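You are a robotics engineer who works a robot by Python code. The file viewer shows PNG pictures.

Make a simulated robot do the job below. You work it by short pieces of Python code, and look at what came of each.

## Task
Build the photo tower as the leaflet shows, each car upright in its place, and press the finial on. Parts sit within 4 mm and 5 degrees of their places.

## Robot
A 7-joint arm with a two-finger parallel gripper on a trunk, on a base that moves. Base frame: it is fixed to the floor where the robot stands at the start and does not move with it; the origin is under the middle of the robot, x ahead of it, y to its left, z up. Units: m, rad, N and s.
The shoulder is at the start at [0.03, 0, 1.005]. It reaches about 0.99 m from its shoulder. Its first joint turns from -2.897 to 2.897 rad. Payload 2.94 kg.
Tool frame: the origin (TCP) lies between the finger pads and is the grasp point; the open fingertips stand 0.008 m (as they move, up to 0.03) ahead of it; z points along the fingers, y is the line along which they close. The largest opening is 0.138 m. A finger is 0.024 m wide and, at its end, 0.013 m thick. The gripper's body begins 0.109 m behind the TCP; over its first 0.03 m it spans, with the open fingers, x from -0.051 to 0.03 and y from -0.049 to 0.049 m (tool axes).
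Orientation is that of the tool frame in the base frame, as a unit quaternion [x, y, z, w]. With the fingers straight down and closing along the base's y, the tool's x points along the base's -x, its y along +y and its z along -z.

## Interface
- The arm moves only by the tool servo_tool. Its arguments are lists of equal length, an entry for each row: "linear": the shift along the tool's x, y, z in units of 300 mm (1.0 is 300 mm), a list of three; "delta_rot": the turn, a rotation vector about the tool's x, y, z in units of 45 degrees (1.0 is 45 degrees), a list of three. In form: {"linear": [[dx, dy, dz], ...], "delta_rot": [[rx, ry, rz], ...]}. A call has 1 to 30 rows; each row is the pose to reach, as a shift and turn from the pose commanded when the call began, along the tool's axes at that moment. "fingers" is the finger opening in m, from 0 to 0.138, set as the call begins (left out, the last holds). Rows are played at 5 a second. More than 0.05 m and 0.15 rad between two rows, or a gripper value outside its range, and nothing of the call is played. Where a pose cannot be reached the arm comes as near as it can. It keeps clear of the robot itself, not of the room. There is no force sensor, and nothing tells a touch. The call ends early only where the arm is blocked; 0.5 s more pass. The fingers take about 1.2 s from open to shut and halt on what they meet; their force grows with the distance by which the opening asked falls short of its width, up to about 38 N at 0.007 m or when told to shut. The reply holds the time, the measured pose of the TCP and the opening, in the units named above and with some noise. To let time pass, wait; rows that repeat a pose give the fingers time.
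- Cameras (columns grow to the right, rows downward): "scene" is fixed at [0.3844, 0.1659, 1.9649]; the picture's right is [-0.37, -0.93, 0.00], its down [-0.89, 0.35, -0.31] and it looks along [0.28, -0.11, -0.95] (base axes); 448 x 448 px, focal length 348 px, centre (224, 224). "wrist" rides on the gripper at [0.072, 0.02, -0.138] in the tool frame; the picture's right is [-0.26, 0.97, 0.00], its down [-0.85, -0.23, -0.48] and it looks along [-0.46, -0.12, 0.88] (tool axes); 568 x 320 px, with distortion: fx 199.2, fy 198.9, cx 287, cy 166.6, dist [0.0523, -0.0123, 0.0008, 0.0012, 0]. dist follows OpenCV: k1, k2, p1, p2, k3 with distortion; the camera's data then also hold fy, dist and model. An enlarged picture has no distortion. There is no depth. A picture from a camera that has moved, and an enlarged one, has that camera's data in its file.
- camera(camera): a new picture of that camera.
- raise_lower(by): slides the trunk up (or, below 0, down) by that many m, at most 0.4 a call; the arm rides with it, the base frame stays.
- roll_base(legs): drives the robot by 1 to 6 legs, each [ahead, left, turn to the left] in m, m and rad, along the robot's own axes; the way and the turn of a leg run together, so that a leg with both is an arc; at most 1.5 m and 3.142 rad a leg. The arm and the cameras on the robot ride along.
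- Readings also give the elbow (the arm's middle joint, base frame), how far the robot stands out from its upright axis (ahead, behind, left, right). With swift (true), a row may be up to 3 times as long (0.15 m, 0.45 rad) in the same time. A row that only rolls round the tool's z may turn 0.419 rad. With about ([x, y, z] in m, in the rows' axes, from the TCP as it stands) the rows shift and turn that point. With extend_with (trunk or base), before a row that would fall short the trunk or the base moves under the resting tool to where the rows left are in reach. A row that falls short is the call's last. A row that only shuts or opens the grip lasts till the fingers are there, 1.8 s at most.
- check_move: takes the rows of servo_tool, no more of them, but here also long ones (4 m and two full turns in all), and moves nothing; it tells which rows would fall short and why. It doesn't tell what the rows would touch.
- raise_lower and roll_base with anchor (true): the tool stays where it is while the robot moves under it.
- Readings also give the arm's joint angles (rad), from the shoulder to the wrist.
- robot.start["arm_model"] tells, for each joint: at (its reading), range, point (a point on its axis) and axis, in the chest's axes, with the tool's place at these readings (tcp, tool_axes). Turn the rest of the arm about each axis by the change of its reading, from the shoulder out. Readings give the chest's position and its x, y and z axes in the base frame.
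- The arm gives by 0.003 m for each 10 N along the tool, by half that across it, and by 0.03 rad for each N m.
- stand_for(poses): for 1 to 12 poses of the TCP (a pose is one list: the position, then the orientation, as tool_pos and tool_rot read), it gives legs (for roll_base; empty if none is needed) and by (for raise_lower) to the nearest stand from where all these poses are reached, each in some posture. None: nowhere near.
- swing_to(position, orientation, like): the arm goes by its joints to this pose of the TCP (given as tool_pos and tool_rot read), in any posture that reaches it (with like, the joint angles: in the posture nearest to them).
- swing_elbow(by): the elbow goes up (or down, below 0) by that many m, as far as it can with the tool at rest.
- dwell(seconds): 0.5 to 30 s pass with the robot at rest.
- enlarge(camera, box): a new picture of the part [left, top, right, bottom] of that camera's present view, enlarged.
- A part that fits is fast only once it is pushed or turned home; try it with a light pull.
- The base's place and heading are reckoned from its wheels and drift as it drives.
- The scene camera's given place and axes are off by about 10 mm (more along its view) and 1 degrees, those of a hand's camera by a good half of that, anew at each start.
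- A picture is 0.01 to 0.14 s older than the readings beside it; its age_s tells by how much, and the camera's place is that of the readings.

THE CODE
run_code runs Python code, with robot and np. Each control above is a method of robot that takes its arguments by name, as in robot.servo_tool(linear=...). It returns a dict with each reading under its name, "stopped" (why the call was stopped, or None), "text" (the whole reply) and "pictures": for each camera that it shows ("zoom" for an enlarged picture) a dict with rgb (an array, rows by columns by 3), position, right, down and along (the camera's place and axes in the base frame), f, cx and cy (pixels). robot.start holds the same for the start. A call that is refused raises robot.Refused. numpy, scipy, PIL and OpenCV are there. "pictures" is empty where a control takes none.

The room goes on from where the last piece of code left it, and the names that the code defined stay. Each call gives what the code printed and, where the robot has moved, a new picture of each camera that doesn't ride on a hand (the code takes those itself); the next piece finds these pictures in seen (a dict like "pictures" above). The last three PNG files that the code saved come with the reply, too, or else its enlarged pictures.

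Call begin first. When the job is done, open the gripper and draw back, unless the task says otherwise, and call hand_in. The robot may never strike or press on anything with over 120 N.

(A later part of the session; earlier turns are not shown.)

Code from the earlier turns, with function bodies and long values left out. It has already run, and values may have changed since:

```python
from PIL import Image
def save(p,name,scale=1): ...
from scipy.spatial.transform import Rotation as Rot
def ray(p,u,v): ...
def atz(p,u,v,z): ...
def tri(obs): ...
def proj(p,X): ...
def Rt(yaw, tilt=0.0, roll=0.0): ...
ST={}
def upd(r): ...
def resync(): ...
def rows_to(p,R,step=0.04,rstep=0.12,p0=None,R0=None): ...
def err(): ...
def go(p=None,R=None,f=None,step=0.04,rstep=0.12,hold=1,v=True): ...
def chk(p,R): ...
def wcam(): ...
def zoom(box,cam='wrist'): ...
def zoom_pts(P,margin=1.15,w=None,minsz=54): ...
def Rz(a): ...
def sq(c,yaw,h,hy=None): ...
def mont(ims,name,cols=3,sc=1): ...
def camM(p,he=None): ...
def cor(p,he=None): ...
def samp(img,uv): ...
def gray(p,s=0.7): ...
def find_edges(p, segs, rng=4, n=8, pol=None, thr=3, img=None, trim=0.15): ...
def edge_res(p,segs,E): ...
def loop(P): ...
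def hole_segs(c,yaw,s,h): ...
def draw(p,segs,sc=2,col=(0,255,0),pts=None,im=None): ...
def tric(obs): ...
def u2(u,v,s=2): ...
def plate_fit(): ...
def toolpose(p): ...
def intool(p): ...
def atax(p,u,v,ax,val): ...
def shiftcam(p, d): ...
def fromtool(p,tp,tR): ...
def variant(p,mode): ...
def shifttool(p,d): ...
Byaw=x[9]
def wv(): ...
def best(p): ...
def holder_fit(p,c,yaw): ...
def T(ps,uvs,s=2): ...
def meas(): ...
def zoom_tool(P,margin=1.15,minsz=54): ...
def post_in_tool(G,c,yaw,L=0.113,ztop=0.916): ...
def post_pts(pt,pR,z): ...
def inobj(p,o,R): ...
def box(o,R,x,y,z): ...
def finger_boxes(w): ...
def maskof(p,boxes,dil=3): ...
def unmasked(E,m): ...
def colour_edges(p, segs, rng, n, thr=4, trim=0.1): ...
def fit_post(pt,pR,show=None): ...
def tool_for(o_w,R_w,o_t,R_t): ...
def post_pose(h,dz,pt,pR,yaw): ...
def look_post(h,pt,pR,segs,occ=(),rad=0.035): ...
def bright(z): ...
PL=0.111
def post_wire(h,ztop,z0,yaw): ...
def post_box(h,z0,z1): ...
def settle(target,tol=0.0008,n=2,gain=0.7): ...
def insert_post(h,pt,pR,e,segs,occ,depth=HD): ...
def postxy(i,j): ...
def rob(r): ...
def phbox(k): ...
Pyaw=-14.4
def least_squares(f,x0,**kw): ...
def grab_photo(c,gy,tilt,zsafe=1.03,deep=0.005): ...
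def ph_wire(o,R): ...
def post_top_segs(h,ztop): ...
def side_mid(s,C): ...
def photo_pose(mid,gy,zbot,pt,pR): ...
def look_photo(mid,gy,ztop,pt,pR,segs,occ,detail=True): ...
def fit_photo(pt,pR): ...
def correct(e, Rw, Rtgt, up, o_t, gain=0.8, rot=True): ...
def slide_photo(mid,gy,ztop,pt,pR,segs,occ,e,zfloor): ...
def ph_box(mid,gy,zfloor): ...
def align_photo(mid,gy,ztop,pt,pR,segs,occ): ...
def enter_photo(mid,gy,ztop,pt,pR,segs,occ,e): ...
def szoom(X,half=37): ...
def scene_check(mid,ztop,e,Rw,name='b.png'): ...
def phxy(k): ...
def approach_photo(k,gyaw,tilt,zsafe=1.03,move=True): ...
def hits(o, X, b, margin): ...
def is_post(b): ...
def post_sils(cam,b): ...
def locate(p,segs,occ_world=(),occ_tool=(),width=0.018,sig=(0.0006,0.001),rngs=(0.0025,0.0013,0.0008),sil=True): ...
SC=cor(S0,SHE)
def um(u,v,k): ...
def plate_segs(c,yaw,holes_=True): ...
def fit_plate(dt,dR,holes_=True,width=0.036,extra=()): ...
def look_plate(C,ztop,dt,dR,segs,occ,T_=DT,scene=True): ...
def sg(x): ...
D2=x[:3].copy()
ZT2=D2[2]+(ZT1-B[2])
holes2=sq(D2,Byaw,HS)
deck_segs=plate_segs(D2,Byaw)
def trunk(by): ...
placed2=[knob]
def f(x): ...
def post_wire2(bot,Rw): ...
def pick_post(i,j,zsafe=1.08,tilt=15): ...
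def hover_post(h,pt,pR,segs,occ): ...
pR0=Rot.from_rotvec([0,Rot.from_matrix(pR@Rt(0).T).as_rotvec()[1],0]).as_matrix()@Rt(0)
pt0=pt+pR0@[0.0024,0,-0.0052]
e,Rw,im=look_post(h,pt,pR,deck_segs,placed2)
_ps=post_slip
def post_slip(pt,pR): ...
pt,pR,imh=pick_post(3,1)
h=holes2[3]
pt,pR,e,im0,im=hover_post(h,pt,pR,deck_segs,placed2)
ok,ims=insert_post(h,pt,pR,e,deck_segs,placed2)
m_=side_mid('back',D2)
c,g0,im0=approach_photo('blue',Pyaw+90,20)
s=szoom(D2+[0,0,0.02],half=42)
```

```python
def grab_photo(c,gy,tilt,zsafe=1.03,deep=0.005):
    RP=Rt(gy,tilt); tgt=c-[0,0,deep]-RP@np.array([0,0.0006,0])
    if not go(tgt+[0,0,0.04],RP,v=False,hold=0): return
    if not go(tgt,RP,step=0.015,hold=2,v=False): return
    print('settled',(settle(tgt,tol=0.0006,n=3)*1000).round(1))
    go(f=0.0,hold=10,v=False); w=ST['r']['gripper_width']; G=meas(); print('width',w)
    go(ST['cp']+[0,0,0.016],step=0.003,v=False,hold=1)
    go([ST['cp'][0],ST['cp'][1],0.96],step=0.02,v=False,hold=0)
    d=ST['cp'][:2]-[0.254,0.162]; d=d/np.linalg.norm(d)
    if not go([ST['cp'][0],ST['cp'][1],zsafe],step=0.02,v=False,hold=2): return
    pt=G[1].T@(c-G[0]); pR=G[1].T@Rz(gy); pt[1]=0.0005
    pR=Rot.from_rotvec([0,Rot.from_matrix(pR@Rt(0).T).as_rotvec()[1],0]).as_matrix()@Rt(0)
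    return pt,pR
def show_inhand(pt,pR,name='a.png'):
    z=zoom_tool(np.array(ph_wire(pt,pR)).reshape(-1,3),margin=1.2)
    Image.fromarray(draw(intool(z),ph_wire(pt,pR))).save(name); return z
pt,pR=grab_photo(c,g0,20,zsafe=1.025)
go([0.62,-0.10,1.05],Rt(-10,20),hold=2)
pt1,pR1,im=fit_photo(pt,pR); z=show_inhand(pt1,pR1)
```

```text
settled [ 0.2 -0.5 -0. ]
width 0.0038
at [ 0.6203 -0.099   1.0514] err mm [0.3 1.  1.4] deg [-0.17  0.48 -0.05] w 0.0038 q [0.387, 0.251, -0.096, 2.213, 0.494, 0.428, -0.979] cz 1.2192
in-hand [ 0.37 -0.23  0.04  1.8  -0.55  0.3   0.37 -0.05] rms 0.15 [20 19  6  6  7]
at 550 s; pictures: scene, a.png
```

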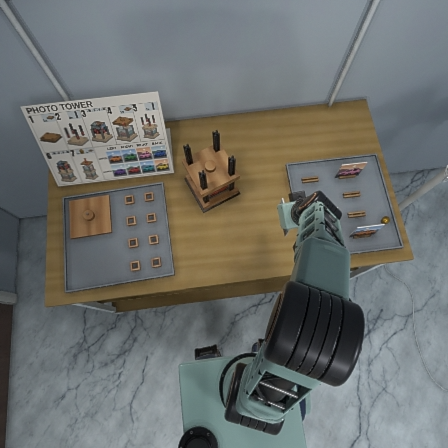

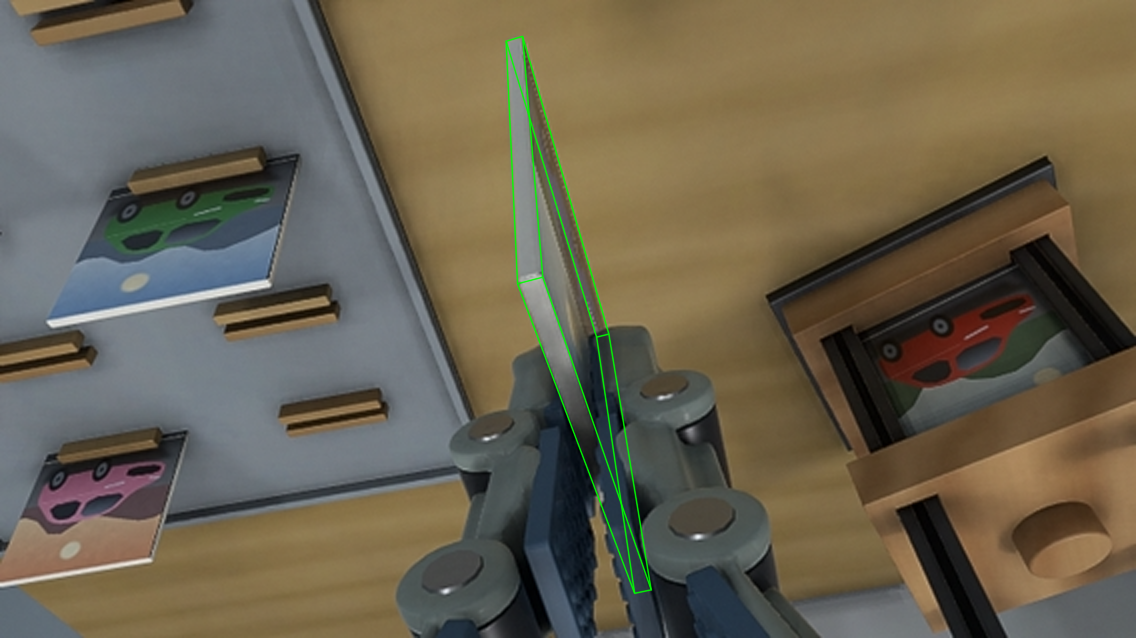

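```python
pt,pR=pt1,pR1; BIAS=np.zeros(3)
gy=Byaw-90; mid=side_mid('back',D2)
go([0.70,-0.04,1.155],Rt(gy,20),hold=2)
_=fit_photo(pt,pR)
e,ims=align_photo(mid,gy,ZT2,pt,pR,deck_segs,placed2)
Image.fromarray(ims[0]).save('a.png');Image.fromarray(ims[1]).save('b.png')
```

```text
at [ 0.7008 -0.039   1.1566] err mm [0.8 1.  1.6] deg [-0.    0.2   0.18] w 0.0038 q [-0.529, 0.318, -0.625, 1.822, -0.169, 0.922, 1.227] cz 1.2177
in-hand [-0.09 -0.11  0.04  3.48 -0.02  0.28  0.38  0.11] rms 0.26 [19 18  6  6  8]
at [0.9269 0.0369 1.1375] err mm [-0.4  0.3 -0.1] deg [-0.4   0.13  0.18] w 0.0038 q [-0.372, 0.974, -0.466, 0.752, 0.045, 1.379, 1.299] cz 1.2178
bottom-slot mm (along,across,up) [ 0.33 -1.27  8.82] ang [-0.24 -0.29  0.41] n 149 rms 0.24 d [-0.3 -0.1  0.7 -0.   1.   1.9]
bottom-slot mm (along,across,up) [-0.01  0.33  1.61] ang [-0.03  0.16 -0.09] n 154 rms 0.24 d [ 0.5 -0.4  0.8 -0.2  0.6  1.9]
at 557 s; pictures: scene, a.png, b.png
```

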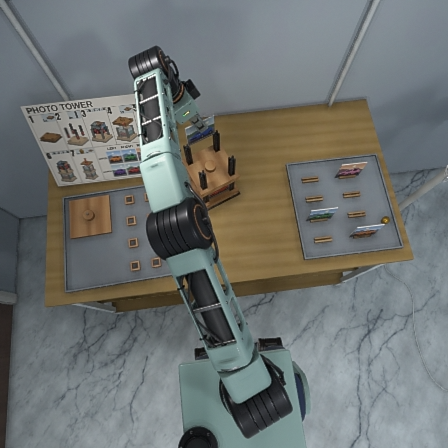

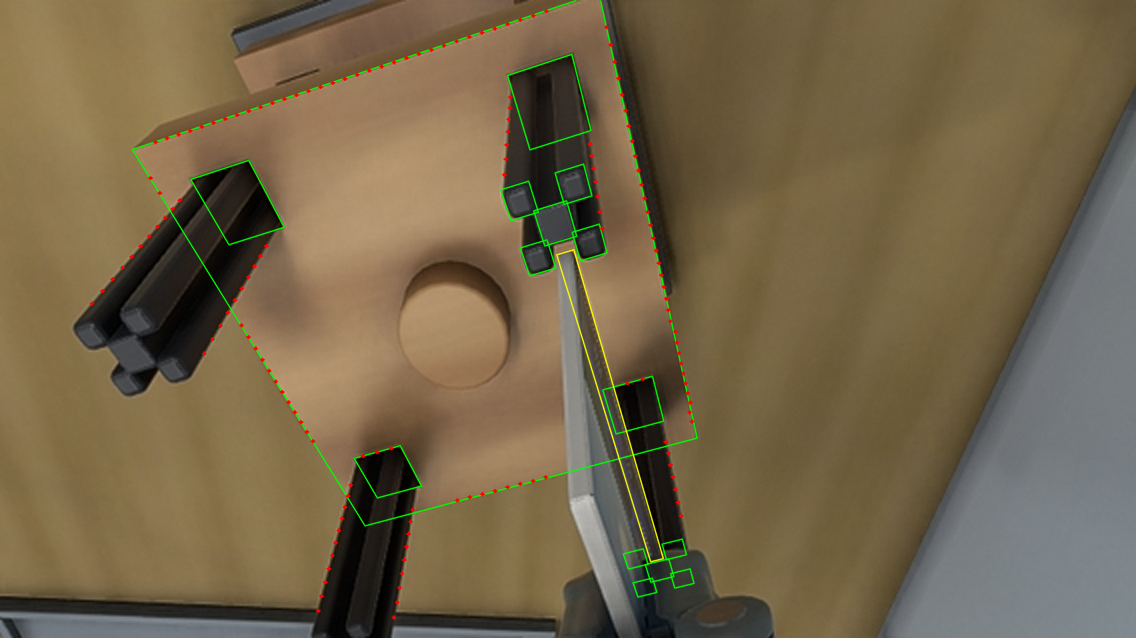

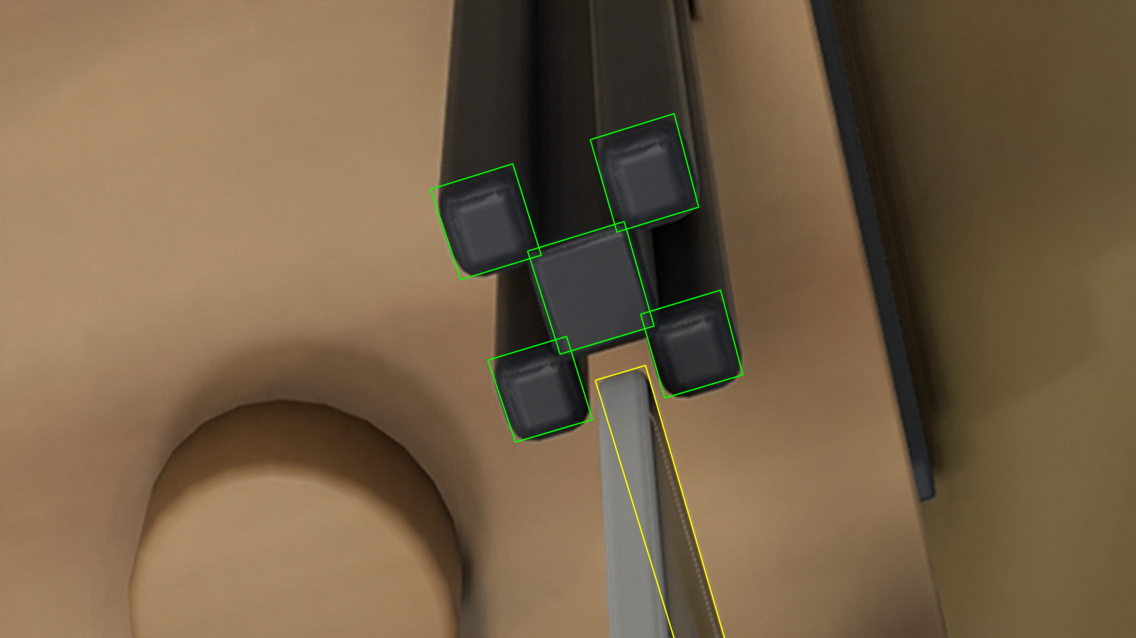

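```python
e,Rw,ims=enter_photo(mid,gy,ZT2,pt,pR,deck_segs,placed2,e)
Image.fromarray(ims[1]).save('a.png'); scene_check(mid,ZT2,e,Rw)
```

```text
at [0.9288 0.0369 1.124 ] err mm [ 0.9  0.3 -0.2] deg [0.02 0.25 0.03] w 0.0038 q [-0.37, 0.984, -0.463, 0.77, 0.052, 1.353, 1.309] cz 1.2178
bottom-slot mm (along,across,up) [-0.09  0.31 -4.73] ang [-0.04  0.11 -0.11] n 159 rms 0.25 d [-0.4  0.4  0.7  0.3  1.   2.3]
at 559 s; pictures: scene, a.png, b.png
```

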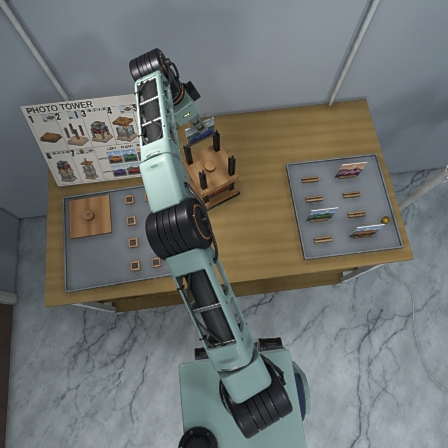

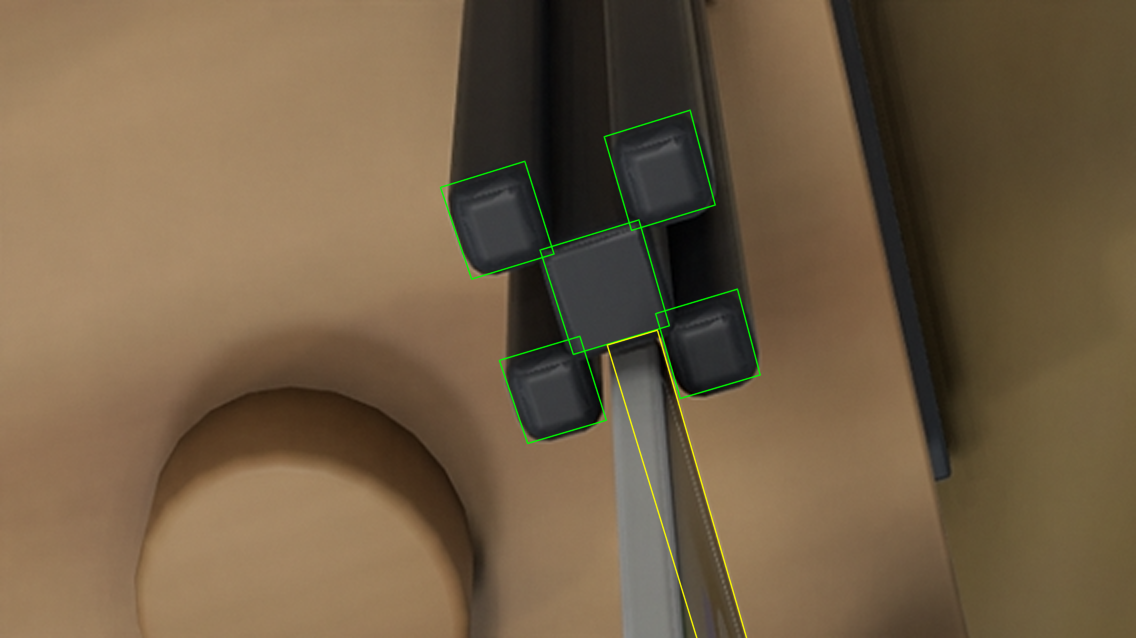

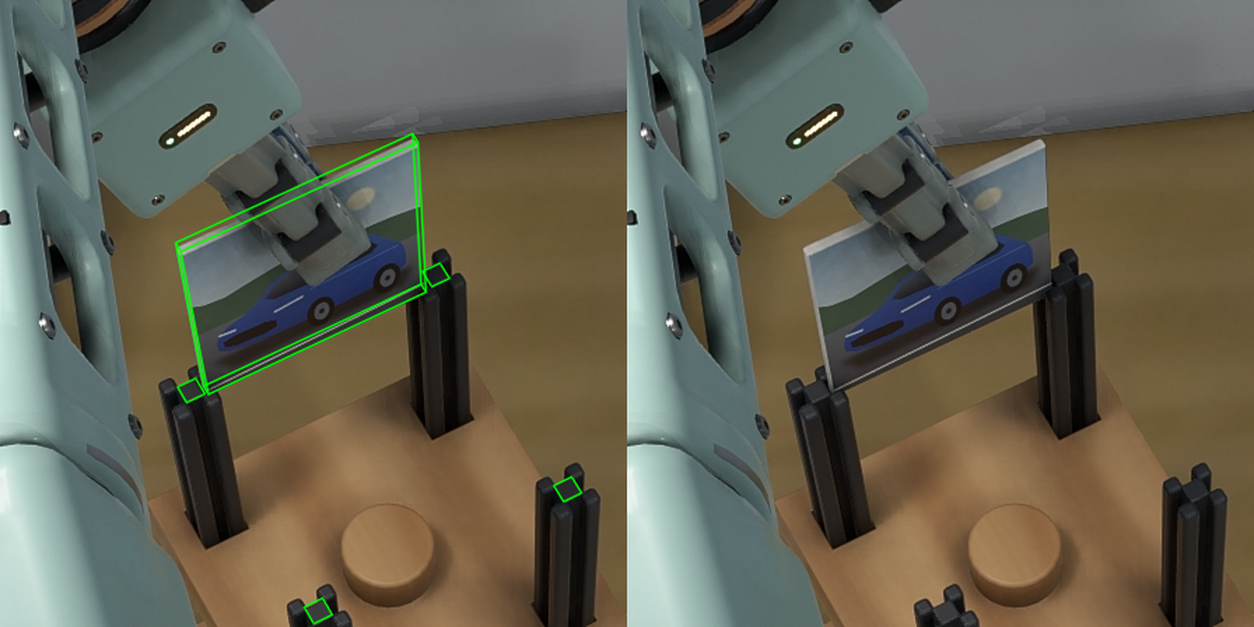

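```python
ok,ims=slide_photo(mid,gy,ZT2,pt,pR,deck_segs,placed2,e,D2[2]); print(ok)
Image.fromarray(ims[-1]).save('a.png')
assert ok
placed2.append(ph_box(mid,gy,D2[2]))
def leave():
    go([ST['cp'][0]-0.01,ST['cp'][1],1.12],v=False); go([0.72,-0.14,1.12],v=False)
leave(); go([0.70,-0.25,1.05],Rt(Pyaw-90,30))
c,g0,im0=approach_photo('pink',Pyaw-90,30); Image.fromarray(im0).save('b.png'); print(ST['r']['joint angles'],err())
print(chk(c-[0,0,0.005],Rt(g0,30)))
```

```text
bottom-slot mm (along,across,up) [  0.22   0.46 -19.41] ang [-0.07  0.28 -0.08] n 152 rms 0.23 d [ 0.8 -0.8  0.9 -0.9 -0.1  1.8]
bottom-slot mm (along,across,up) [ -0.76  -0.13 -45.39] ang [-0.04  0.21 -0.08] n 158 rms 0.23 d [-0.  -0.4  0.7 -0.3  0.5  2.4]
bottom-slot mm (along,across,up) [  0.45  -0.51 -70.19] ang [-0.02  0.17 -0.09] n 166 rms 0.24 d [-0.1 -0.7  0.8  0.1  1.2  2.3]
bottom-slot mm (along,across,up) [  0.33  -0.14 -91.65] ang [ 0.04  0.17 -0.1 ] n 149 rms 0.27 d [ 0.3 -0.6  0.2 -0.1  0.5  2.9]
at [0.9265 0.0366 1.0343] err mm [-1.4 -0.1  1.9] deg [-0.22  0.01  0.15] w 0.0038 q [-0.393, 1.049, -0.452, 0.915, 0.058, 1.154, 1.347] cz 1.2178
bottom-slot mm (along,across,up) [  0.19  -0.5  -95.11] ang [ 0.01  0.04 -0.05] n 152 rms 0.22 d [ 0.2 -0.1  0.7 -0.3  0.3  2.2]
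True
at [ 0.6986 -0.2493  1.0513] err mm [-1.4  0.7  1.3] deg [-0.2   0.38  0.  ] w 0.025 q [-0.182, 0.805, -0.691, 1.538, -0.038, 0.764, 1.297] cz 1.2178
photo top offset mm [ 1.44 -0.3 ] yaw -0.45 lean deg -3.17 foot offset [  1.4  -5.  -84.9] [25  3 25  3 25 25] 0.28
[0.325, 1.377, -0.552, 0.597, 0.061, 0.986, 1.157] (array([0.3092, 0.1489, 2.    ]), array([-0.2047,  0.3769,  0.0032]))
every row is in reach
at 578 s; pictures: scene, a.png, b.png
```

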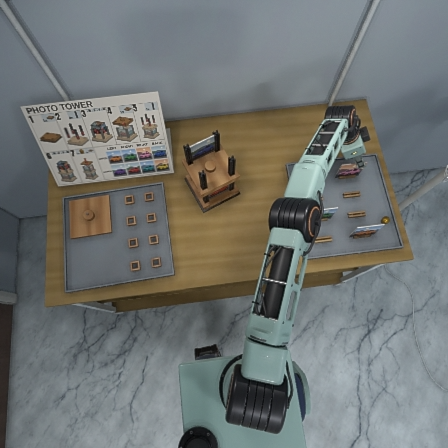

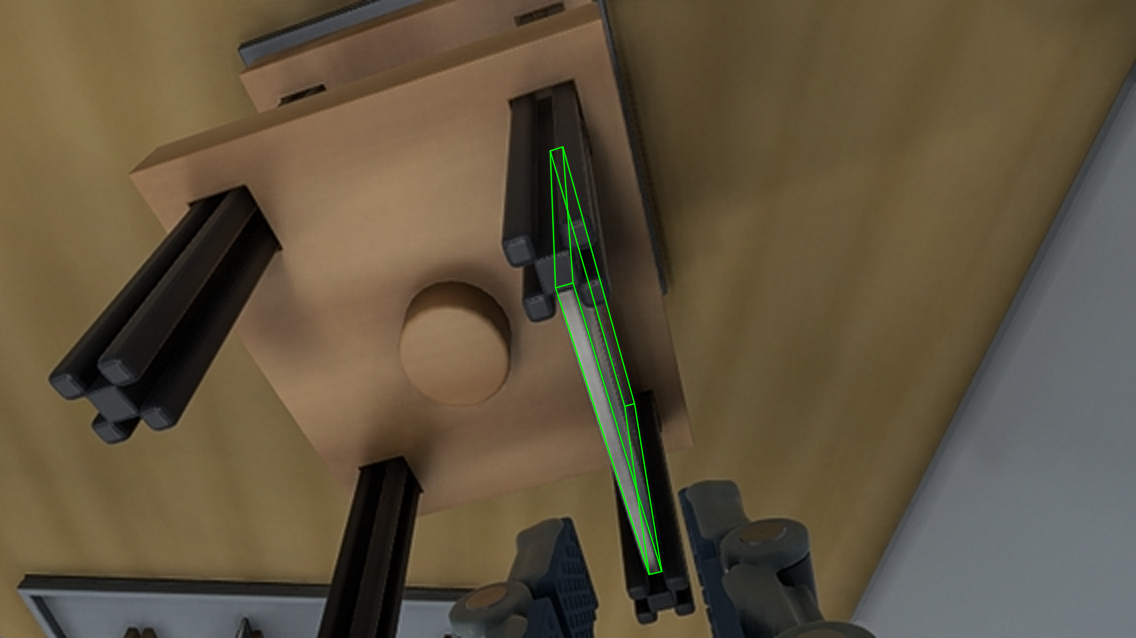

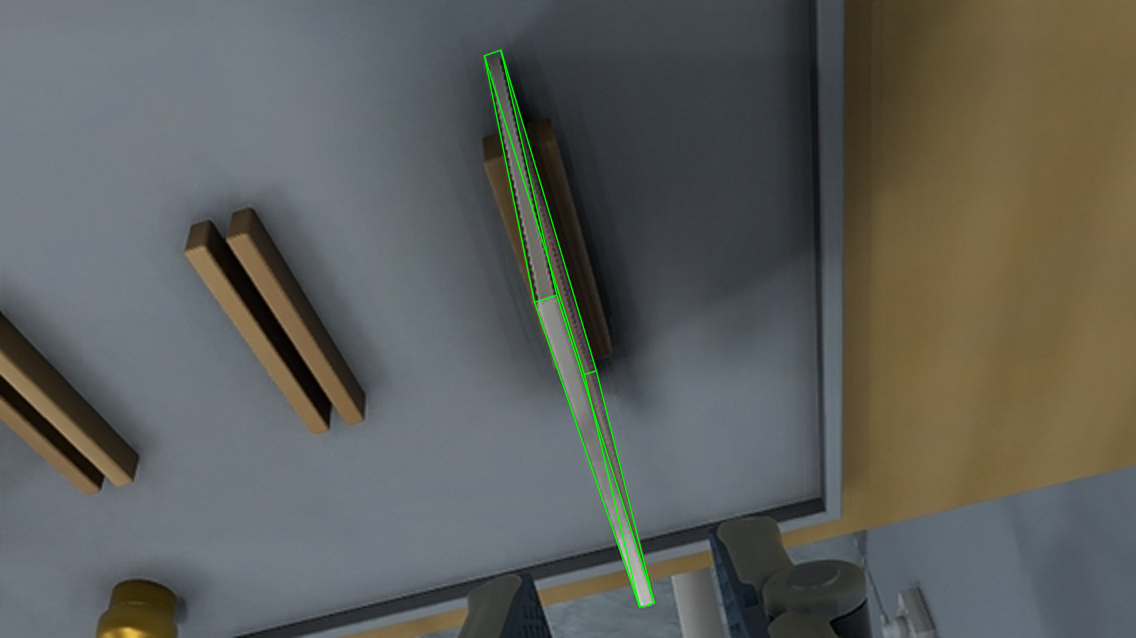

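```python
pt,pR=grab_photo(c,g0,30,zsafe=1.025)
go([0.66,-0.16,1.06],Rt(-50,30),v=False)
go([0.66,-0.10,1.08],Rt(-20,30),hold=2)
pt1,pR1,im=fit_photo(pt,pR); z=show_inhand(pt1,pR1)
```

```text
settled [-0.3 -0.2  0.8]
width 0.0037
at [ 0.6597 -0.0987  1.0808] err mm [-0.3  1.3  0.8] deg [-0.16  0.01 -0.31] w 0.0037 q [0.965, 0.223, 0.607, 2.264, 0.11, 0.19, -0.407] cz 1.2184
in-hand [ 0.45 -0.16  0.05 -0.16 -0.34  0.18 -0.03 -0.03] rms 0.13 [20 20  1  6  8]
at 591 s; pictures: scene, a.png
```

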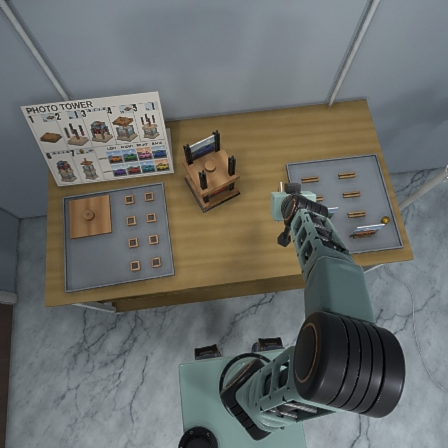

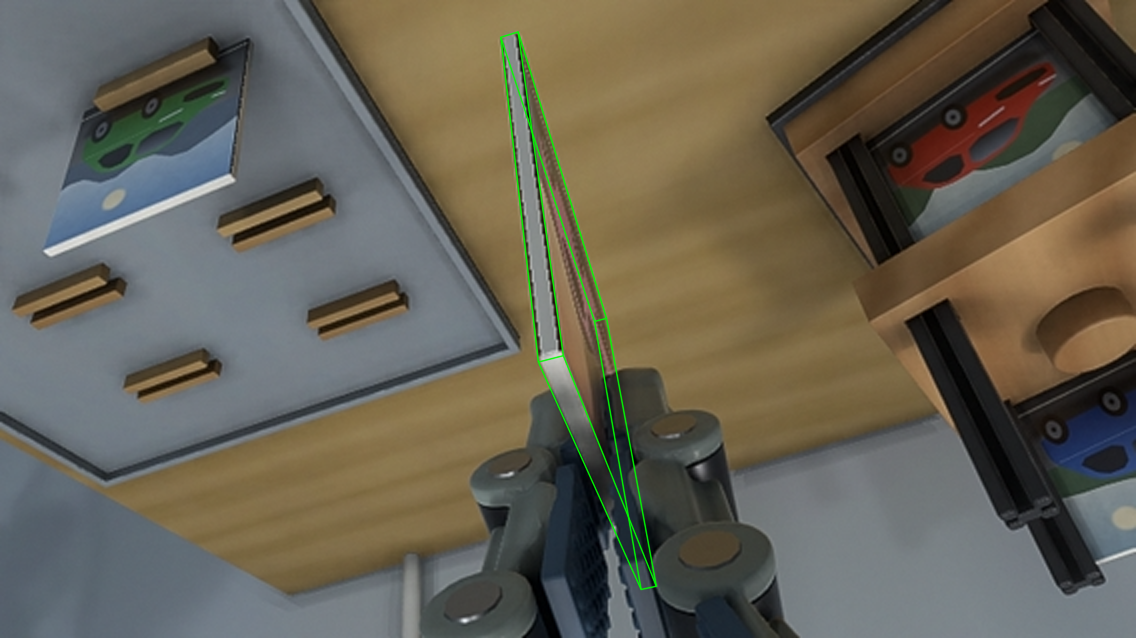

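```python
pt,pR=pt1,pR1
gy=Byaw; mid=side_mid('right',D2)
go([0.76,-0.10,1.155],Rt(gy,30),hold=2)
_=fit_photo(pt,pR)
e,ims=align_photo(mid,gy,ZT2,pt,pR,deck_segs,placed2)
Image.fromarray(ims[0]).save('a.png');Image.fromarray(ims[1]).save('b.png')
```

```text
at [ 0.7586 -0.0985  1.1556] err mm [-1.4  1.5  0.6] deg [-0.17  0.02 -0.19] w 0.0037 q [1.025, 0.422, 0.792, 1.81, 0.058, 0.616, -0.754] cz 1.2184
in-hand [-0.05 -0.01 -0.03 -1.36 -0.07 -1.26 -0.02 -0.03] rms 0.45 [20 20  2  6  5]
at [ 0.8855 -0.0199  1.1385] err mm [ 0.6 -0.5  0.3] deg [-0.19  0.35 -0.29] w 0.0037 q [0.531, 0.588, 0.581, 1.548, -0.14, 0.609, -0.384] cz 1.2184
bottom-slot mm (along,across,up) [-1.69 -0.61  8.07] ang [-0.12  0.51 -0.04] n 45 rms 0.18 d [-0.8  0.   0.5  0.7  0.8  1.5]
bottom-slot mm (along,across,up) [0.41 0.48 3.09] ang [ 0.06 -0.18 -0.1 ] n 48 rms 0.18 d [-0.9 -0.4  0.   0.2  0.8  1.1]
at 597 s; pictures: scene, a.png, b.png
```

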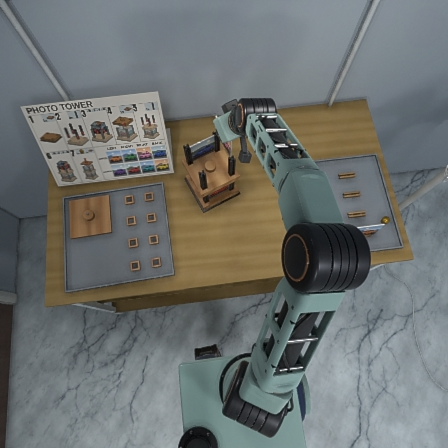

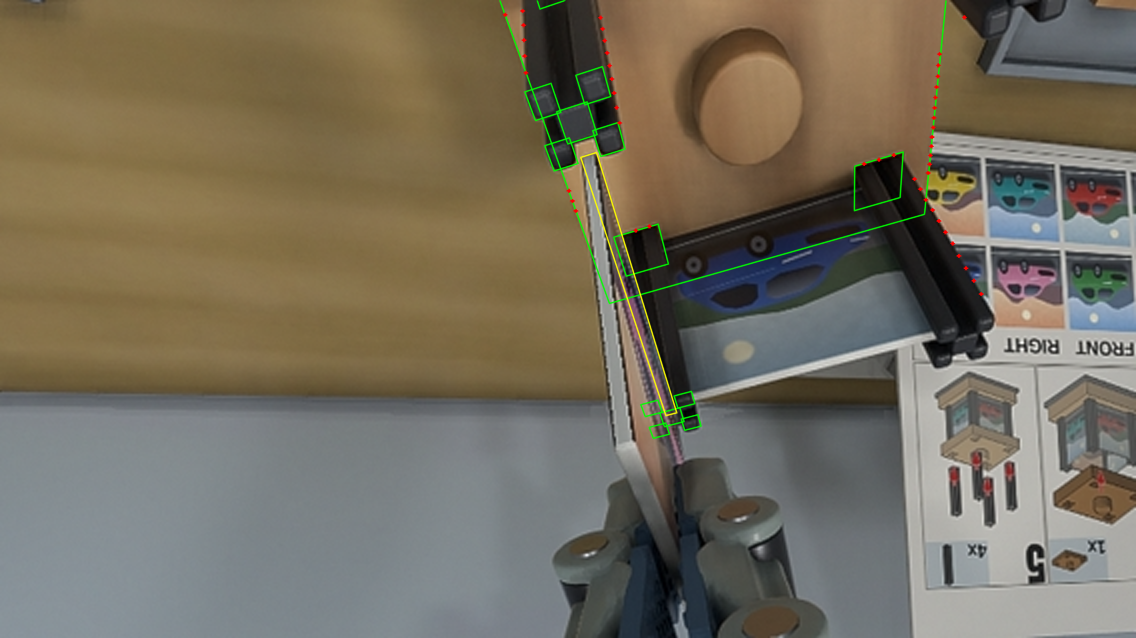

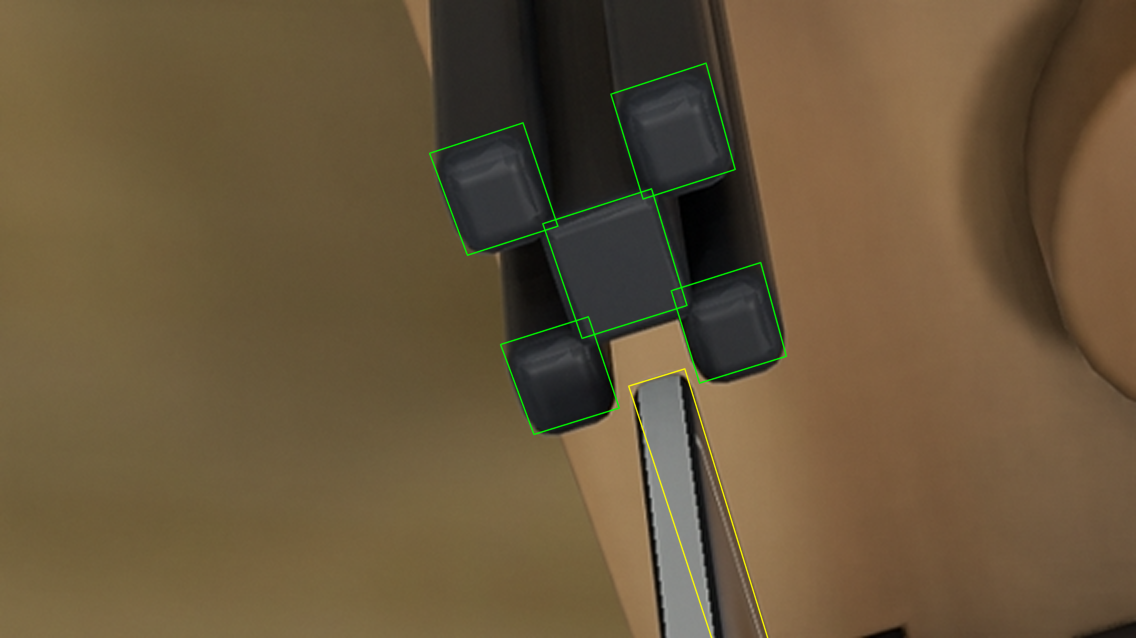

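```python
e,Rw,ims=enter_photo(mid,gy,ZT2,pt,pR,deck_segs,placed2,e)
Image.fromarray(ims[1]).save('a.png'); scene_check(mid,ZT2,e,Rw); _=fit_photo(pt,pR)
```

```text
at [ 0.8851 -0.0186  1.1239] err mm [-0.3  0.7 -0.2] deg [-0.1   0.06 -0.16] w 0.0037 q [0.534, 0.606, 0.579, 1.571, -0.14, 0.564, -0.391] cz 1.2184
bottom-slot mm (along,across,up) [ 1.02 -0.11 -5.47] ang [ 0.04 -0.31 -0.01] n 52 rms 0.16 d [ 0.2 -0.4  0.5  0.6  0.7  1.2]
in-hand [ 1.9  -0.47  0.28  3.37 -1.28  1.82  0.02  0.  ] rms 0.4 [20 20  0  6  8]
at 599 s; pictures: scene, a.png, b.png
```

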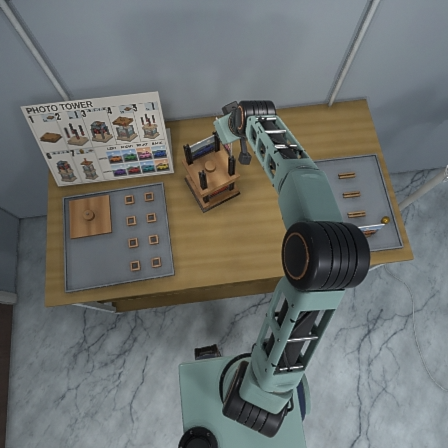

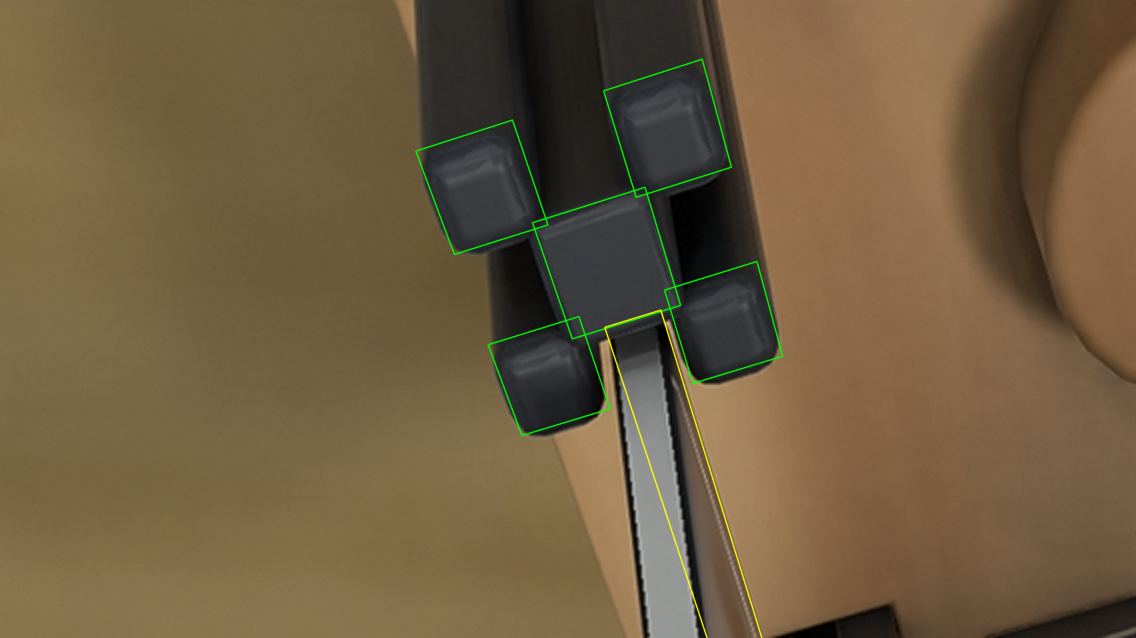

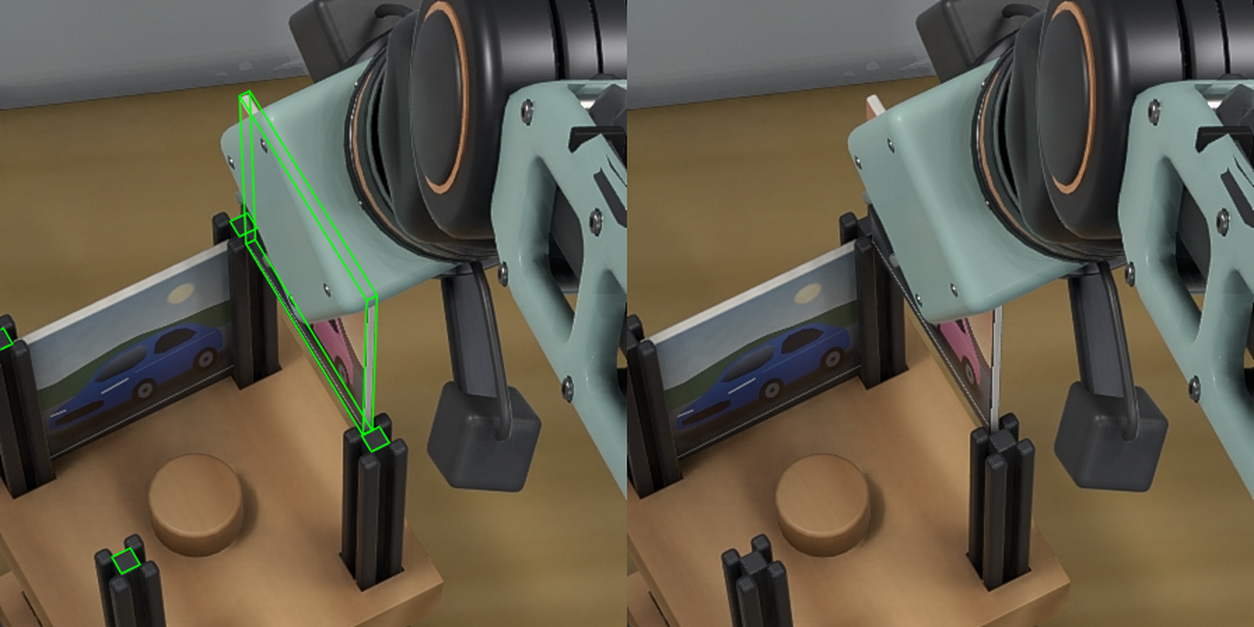

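```python
ok,ims=slide_photo(mid,gy,ZT2,pt,pR,deck_segs,placed2,e,D2[2]); print(ok)
Image.fromarray(ims[-1]).save('a.png')
assert ok
placed2.append(ph_box(mid,gy,D2[2]))
go([ST['cp'][0]-0.01,ST['cp'][1],1.12],v=False); go([0.75,-0.16,1.12],Rt(10,15),v=False)
FN=atz(SC,385,221,0.825); print(FN)
go([0.58,-0.36,1.02],Rt(0,15),hold=3)
NZ=[zoom_pts(sq(FN,0,0.02),margin=1.2)]
c,g0,im0=approach_photo('orange',Pyaw+90,10); Image.fromarray(im0).save('b.png'); print(ST['r']['joint angles'],err())
save(NZ[0],'c.png',2)
```

```text
bottom-slot mm (along,across,up) [  0.13  -0.33 -20.9 ] ang [ 0.09 -0.29 -0.09] n 57 rms 0.2 d [-0.9 -0.8 -0.3  0.2  1.1  1.9]
bottom-slot mm (along,across,up) [ -0.43  -0.49 -43.76] ang [ 0.   -0.25 -0.03] n 69 rms 0.18 d [-0.3 -1.1  0.3  0.5  0.6  1.5]
bottom-slot mm (along,across,up) [  0.08   0.44 -70.42] ang [-0.   -0.28 -0.14] n 78 rms 0.23 d [-0.5  0.4  0.2  0.4  0.4  1.6]
bottom-slot mm (along,across,up) [ -0.77  -0.38 -91.05] ang [-0.03 -0.33 -0.1 ] n 92 rms 0.24 d [-0.8 -0.3  0.1 -0.1  0.4  2.1]
at [ 0.8852 -0.0195  1.0356] err mm [-0.2 -0.7  3.1] deg [-0.11  0.28 -0.15] w 0.0037 q [0.49, 0.733, 0.511, 1.637, -0.182, 0.375, -0.393] cz 1.2184
bottom-slot mm (along,across,up) [  0.39  -0.78 -95.28] ang [-0.05 -0.15 -0.13] n 92 rms 0.25 d [ 0.2 -0.5 -0.4 -0.2  0.4  1.4]
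True
[ 0.531  -0.4709  0.825 ]
at [ 0.5792 -0.3596  1.0235] err mm [-0.8  0.4  3.5] deg [-0.14  0.3   0.21] w 0.0247 q [1.161, 0.81, 0.471, 1.412, -0.147, 0.859, -1.007] cz 1.2188
photo top offset mm [-0.93 -1.32] yaw -0.43 lean deg 4.49 foot offset [ -0.9   5.3 -84.7] [25  3 25  3 25 21] 0.54
[1.227, 1.134, 0.646, 1.098, -0.503, 1.206, -2.217] (array([-1.4067, -0.2794,  2.9   ]), array([-0.0027,  0.1213, -0.0316]))
at 619 s; pictures: scene, a.png, b.png, c.png
```

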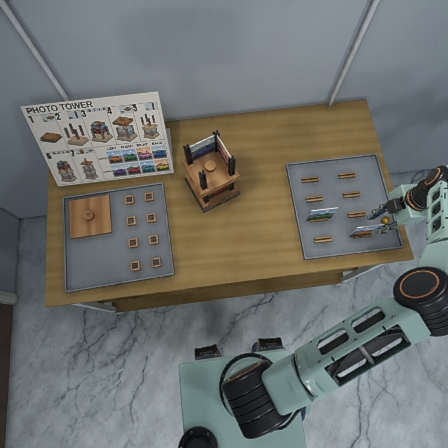

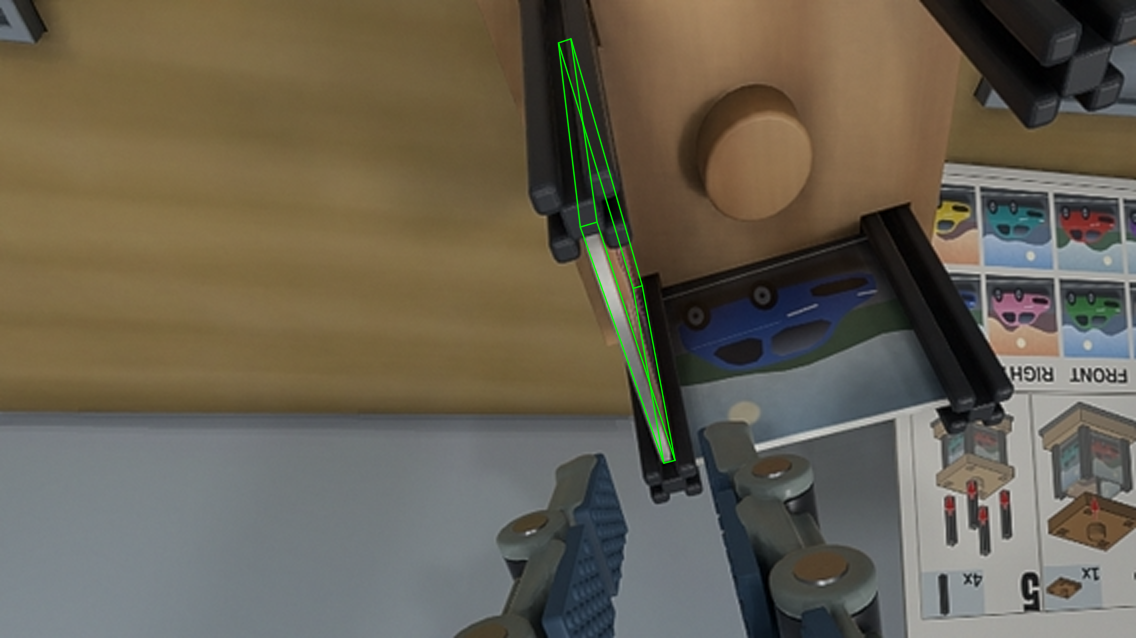

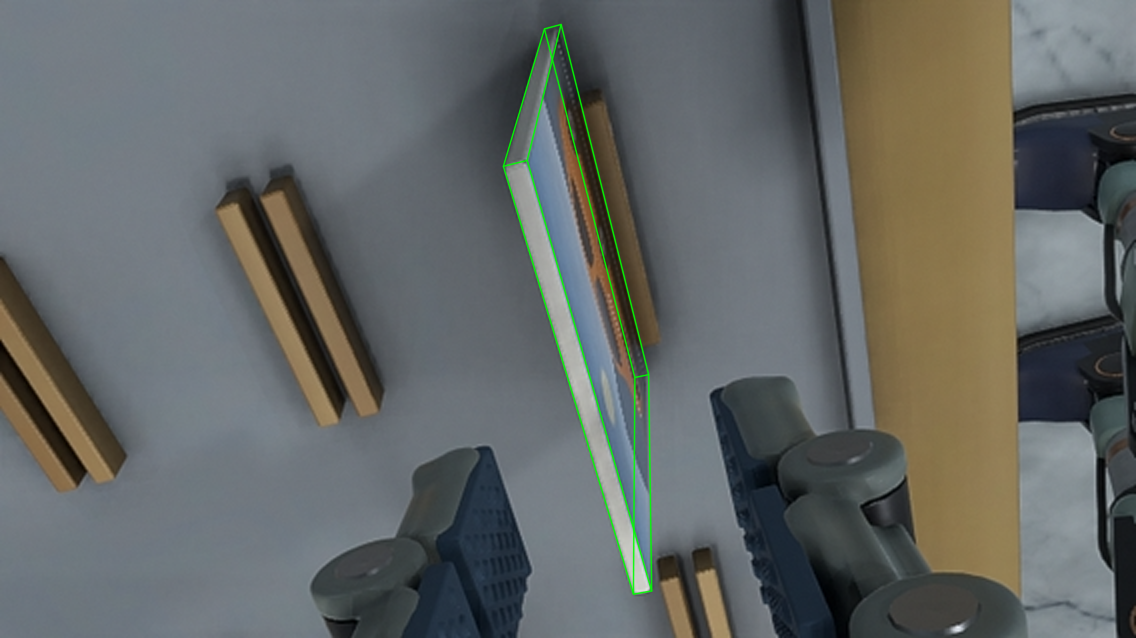

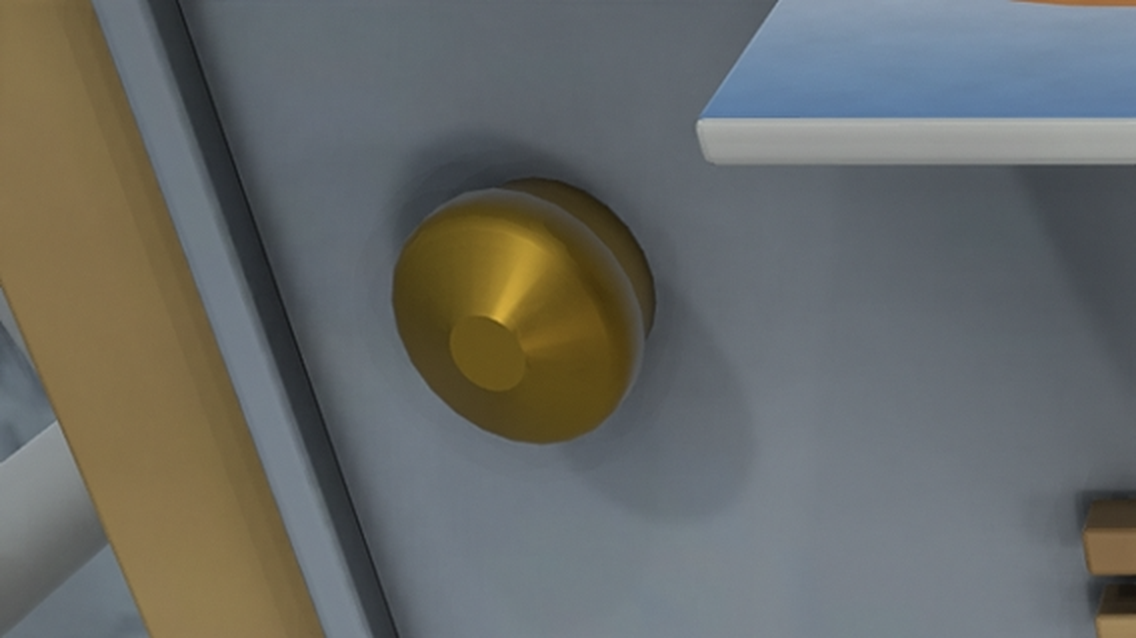

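```python
pt,pR=grab_photo(c,g0,10,zsafe=1.025)
go([0.64,-0.10,1.06],Rt(-5,10),hold=2)
pt1,pR1,im=fit_photo(pt,pR); z=show_inhand(pt1,pR1)
```

```text
settled [0.3 0.5 0.9]
width 0.0038
at [ 0.6381 -0.0992  1.0616] err mm [-1.9  0.8  1.6] deg [-0.03  0.01  0.05] w 0.0038 q [0.826, 0.37, 0.499, 2.007, -0.14, 0.66, -0.431] cz 1.218
in-hand [ 0.62 -0.12  0.05 -1.92 -0.19 -0.46  0.39  0.04] rms 0.17 [20 19  9  6  8]
at 633 s; pictures: scene, a.png
```

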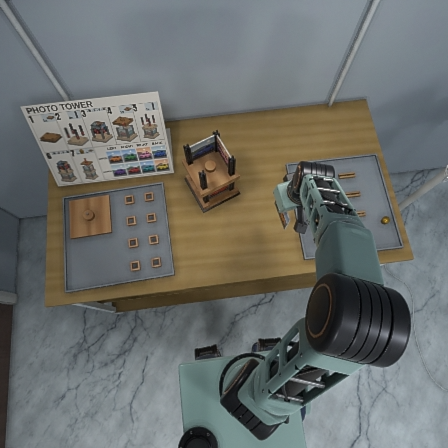

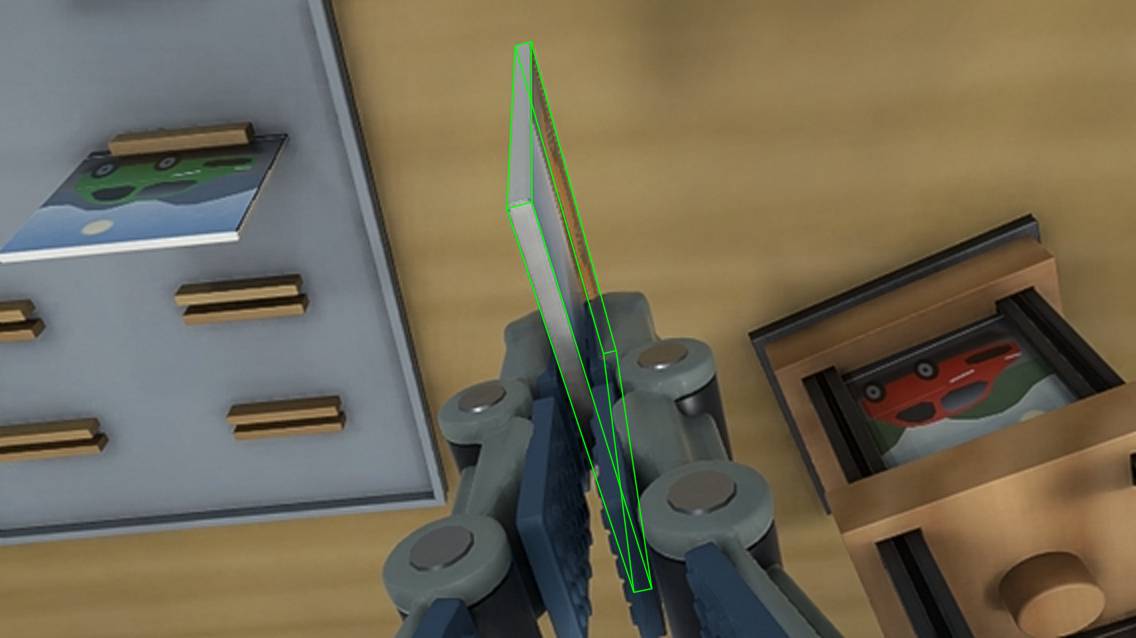

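```python
pt,pR=pt1,pR1
gy=Byaw; mid=side_mid('left',D2)
go([0.70,0.06,1.155],Rt(gy,10),hold=2)
_=fit_photo(pt,pR)
e,ims=align_photo(mid,gy,ZT2,pt,pR,deck_segs,placed2)
Image.fromarray(ims[0]).save('a.png');Image.fromarray(ims[1]).save('b.png')
```

```text
at [0.7006 0.0614 1.1568] err mm [0.6 1.4 1.8] deg [-0.02 -0.01 -0.24] w 0.0038 q [0.579, 0.199, 0.642, 1.925, -0.084, 0.892, -0.283] cz 1.218
in-hand [ 0.05 -0.05  0.04 -0.01  0.31 -1.15  0.38  0.14] rms 0.36 [20 16  9  6  7]
at [0.8727 0.0794 1.1391] err mm [0.  0.9 0.5] deg [-0.24 -0.03 -0.27] w 0.0038 q [0.244, 0.679, 0.572, 1.295, -0.36, 1.096, -0.042] cz 1.2178
bottom-slot mm (along,across,up) [-0.7  0.3  8.8] ang [-0.23  0.04 -0.07] n 95 rms 0.22 d [-0.4 -0.  -0.3 -0.6  1.4  1.6]
bottom-slot mm (along,across,up) [-0.02 -1.25  1.61] ang [-0.23  0.14 -0.04] n 89 rms 0.22 d [-1.1  0.3  0.1 -0.2  1.3  1. ]
bottom-slot mm (along,across,up) [ 0.42 -0.09  2.29] ang [-0.23  0.15 -0.06] n 96 rms 0.19 d [ 1.1 -0.2 -0.1 -0.5  0.6  2.1]
at 639 s; pictures: scene, a.png, b.png
```

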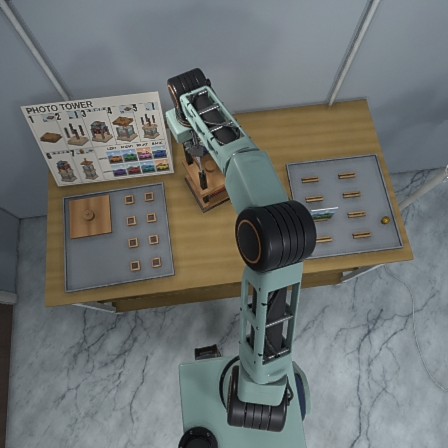

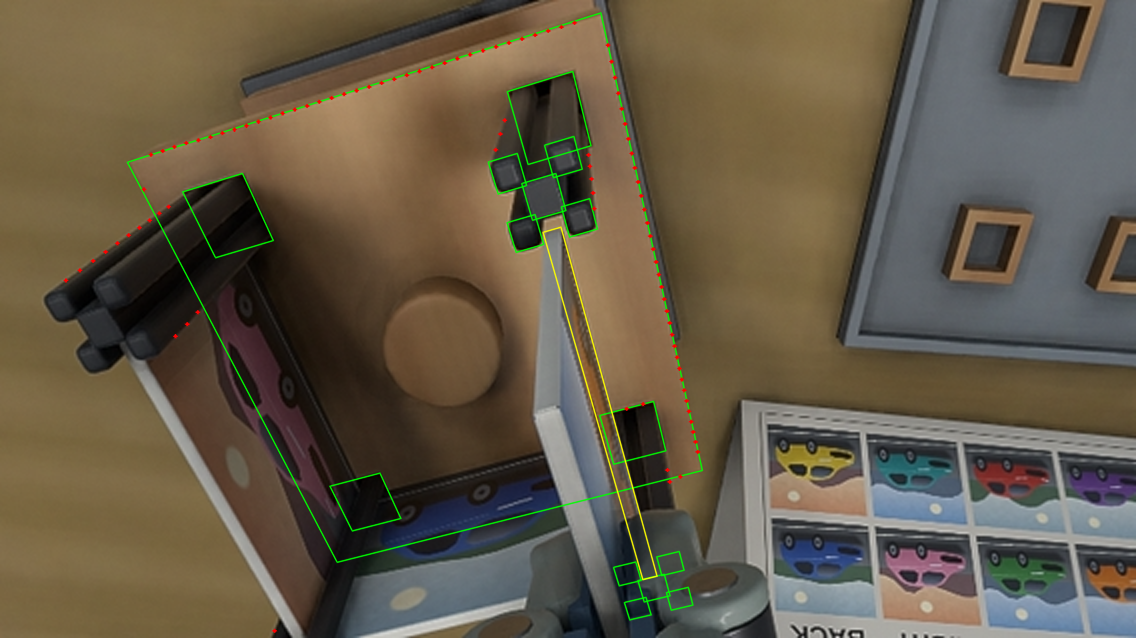

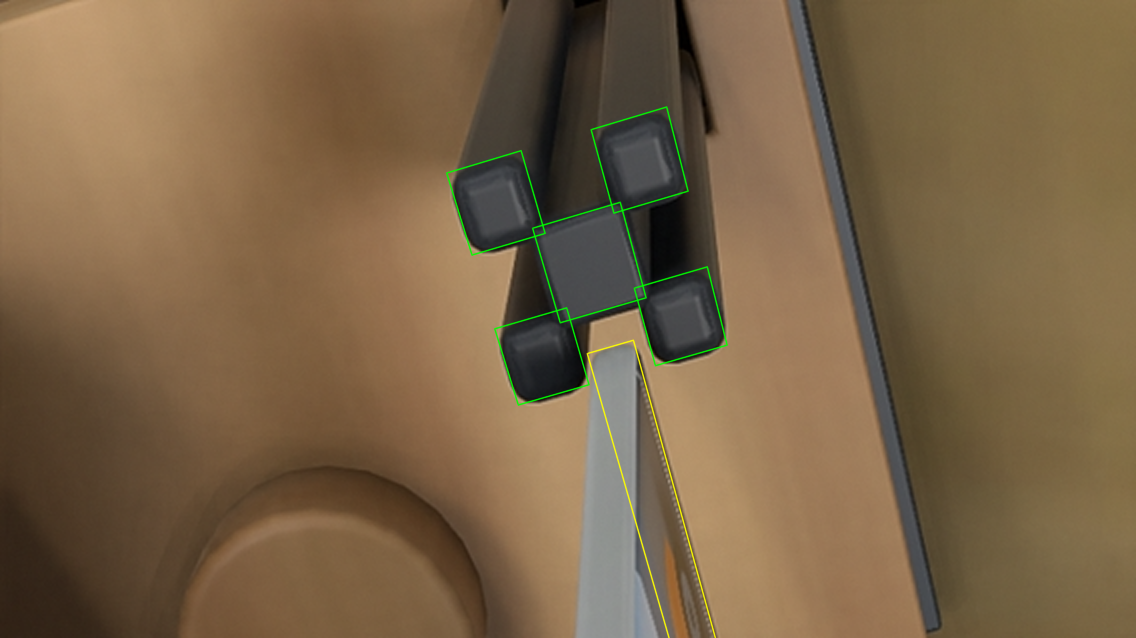

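```python
e,Rw,ims=enter_photo(mid,gy,ZT2,pt,pR,deck_segs,placed2,e)
Image.fromarray(ims[1]).save('a.png'); scene_check(mid,ZT2,e,Rw); _=fit_photo(pt,pR)
```

```text
at [0.873  0.0797 1.1253] err mm [0.  0.9 0.4] deg [-0.42 -0.02 -0.33] w 0.0038 q [0.241, 0.693, 0.564, 1.311, -0.365, 1.066, -0.037] cz 1.2178
bottom-slot mm (along,across,up) [ 0.46  0.4  -5.62] ang [-0.31  0.07 -0.08] n 93 rms 0.24 d [ 0.3  0.4 -0.4  0.3  0.8  1.9]
in-hand [-0.48  0.01  0.05  3.49  0.9  -1.57  0.38  0.34] rms 0.31 [17 19  9  6  7]
at 641 s; pictures: scene, a.png, b.png
```

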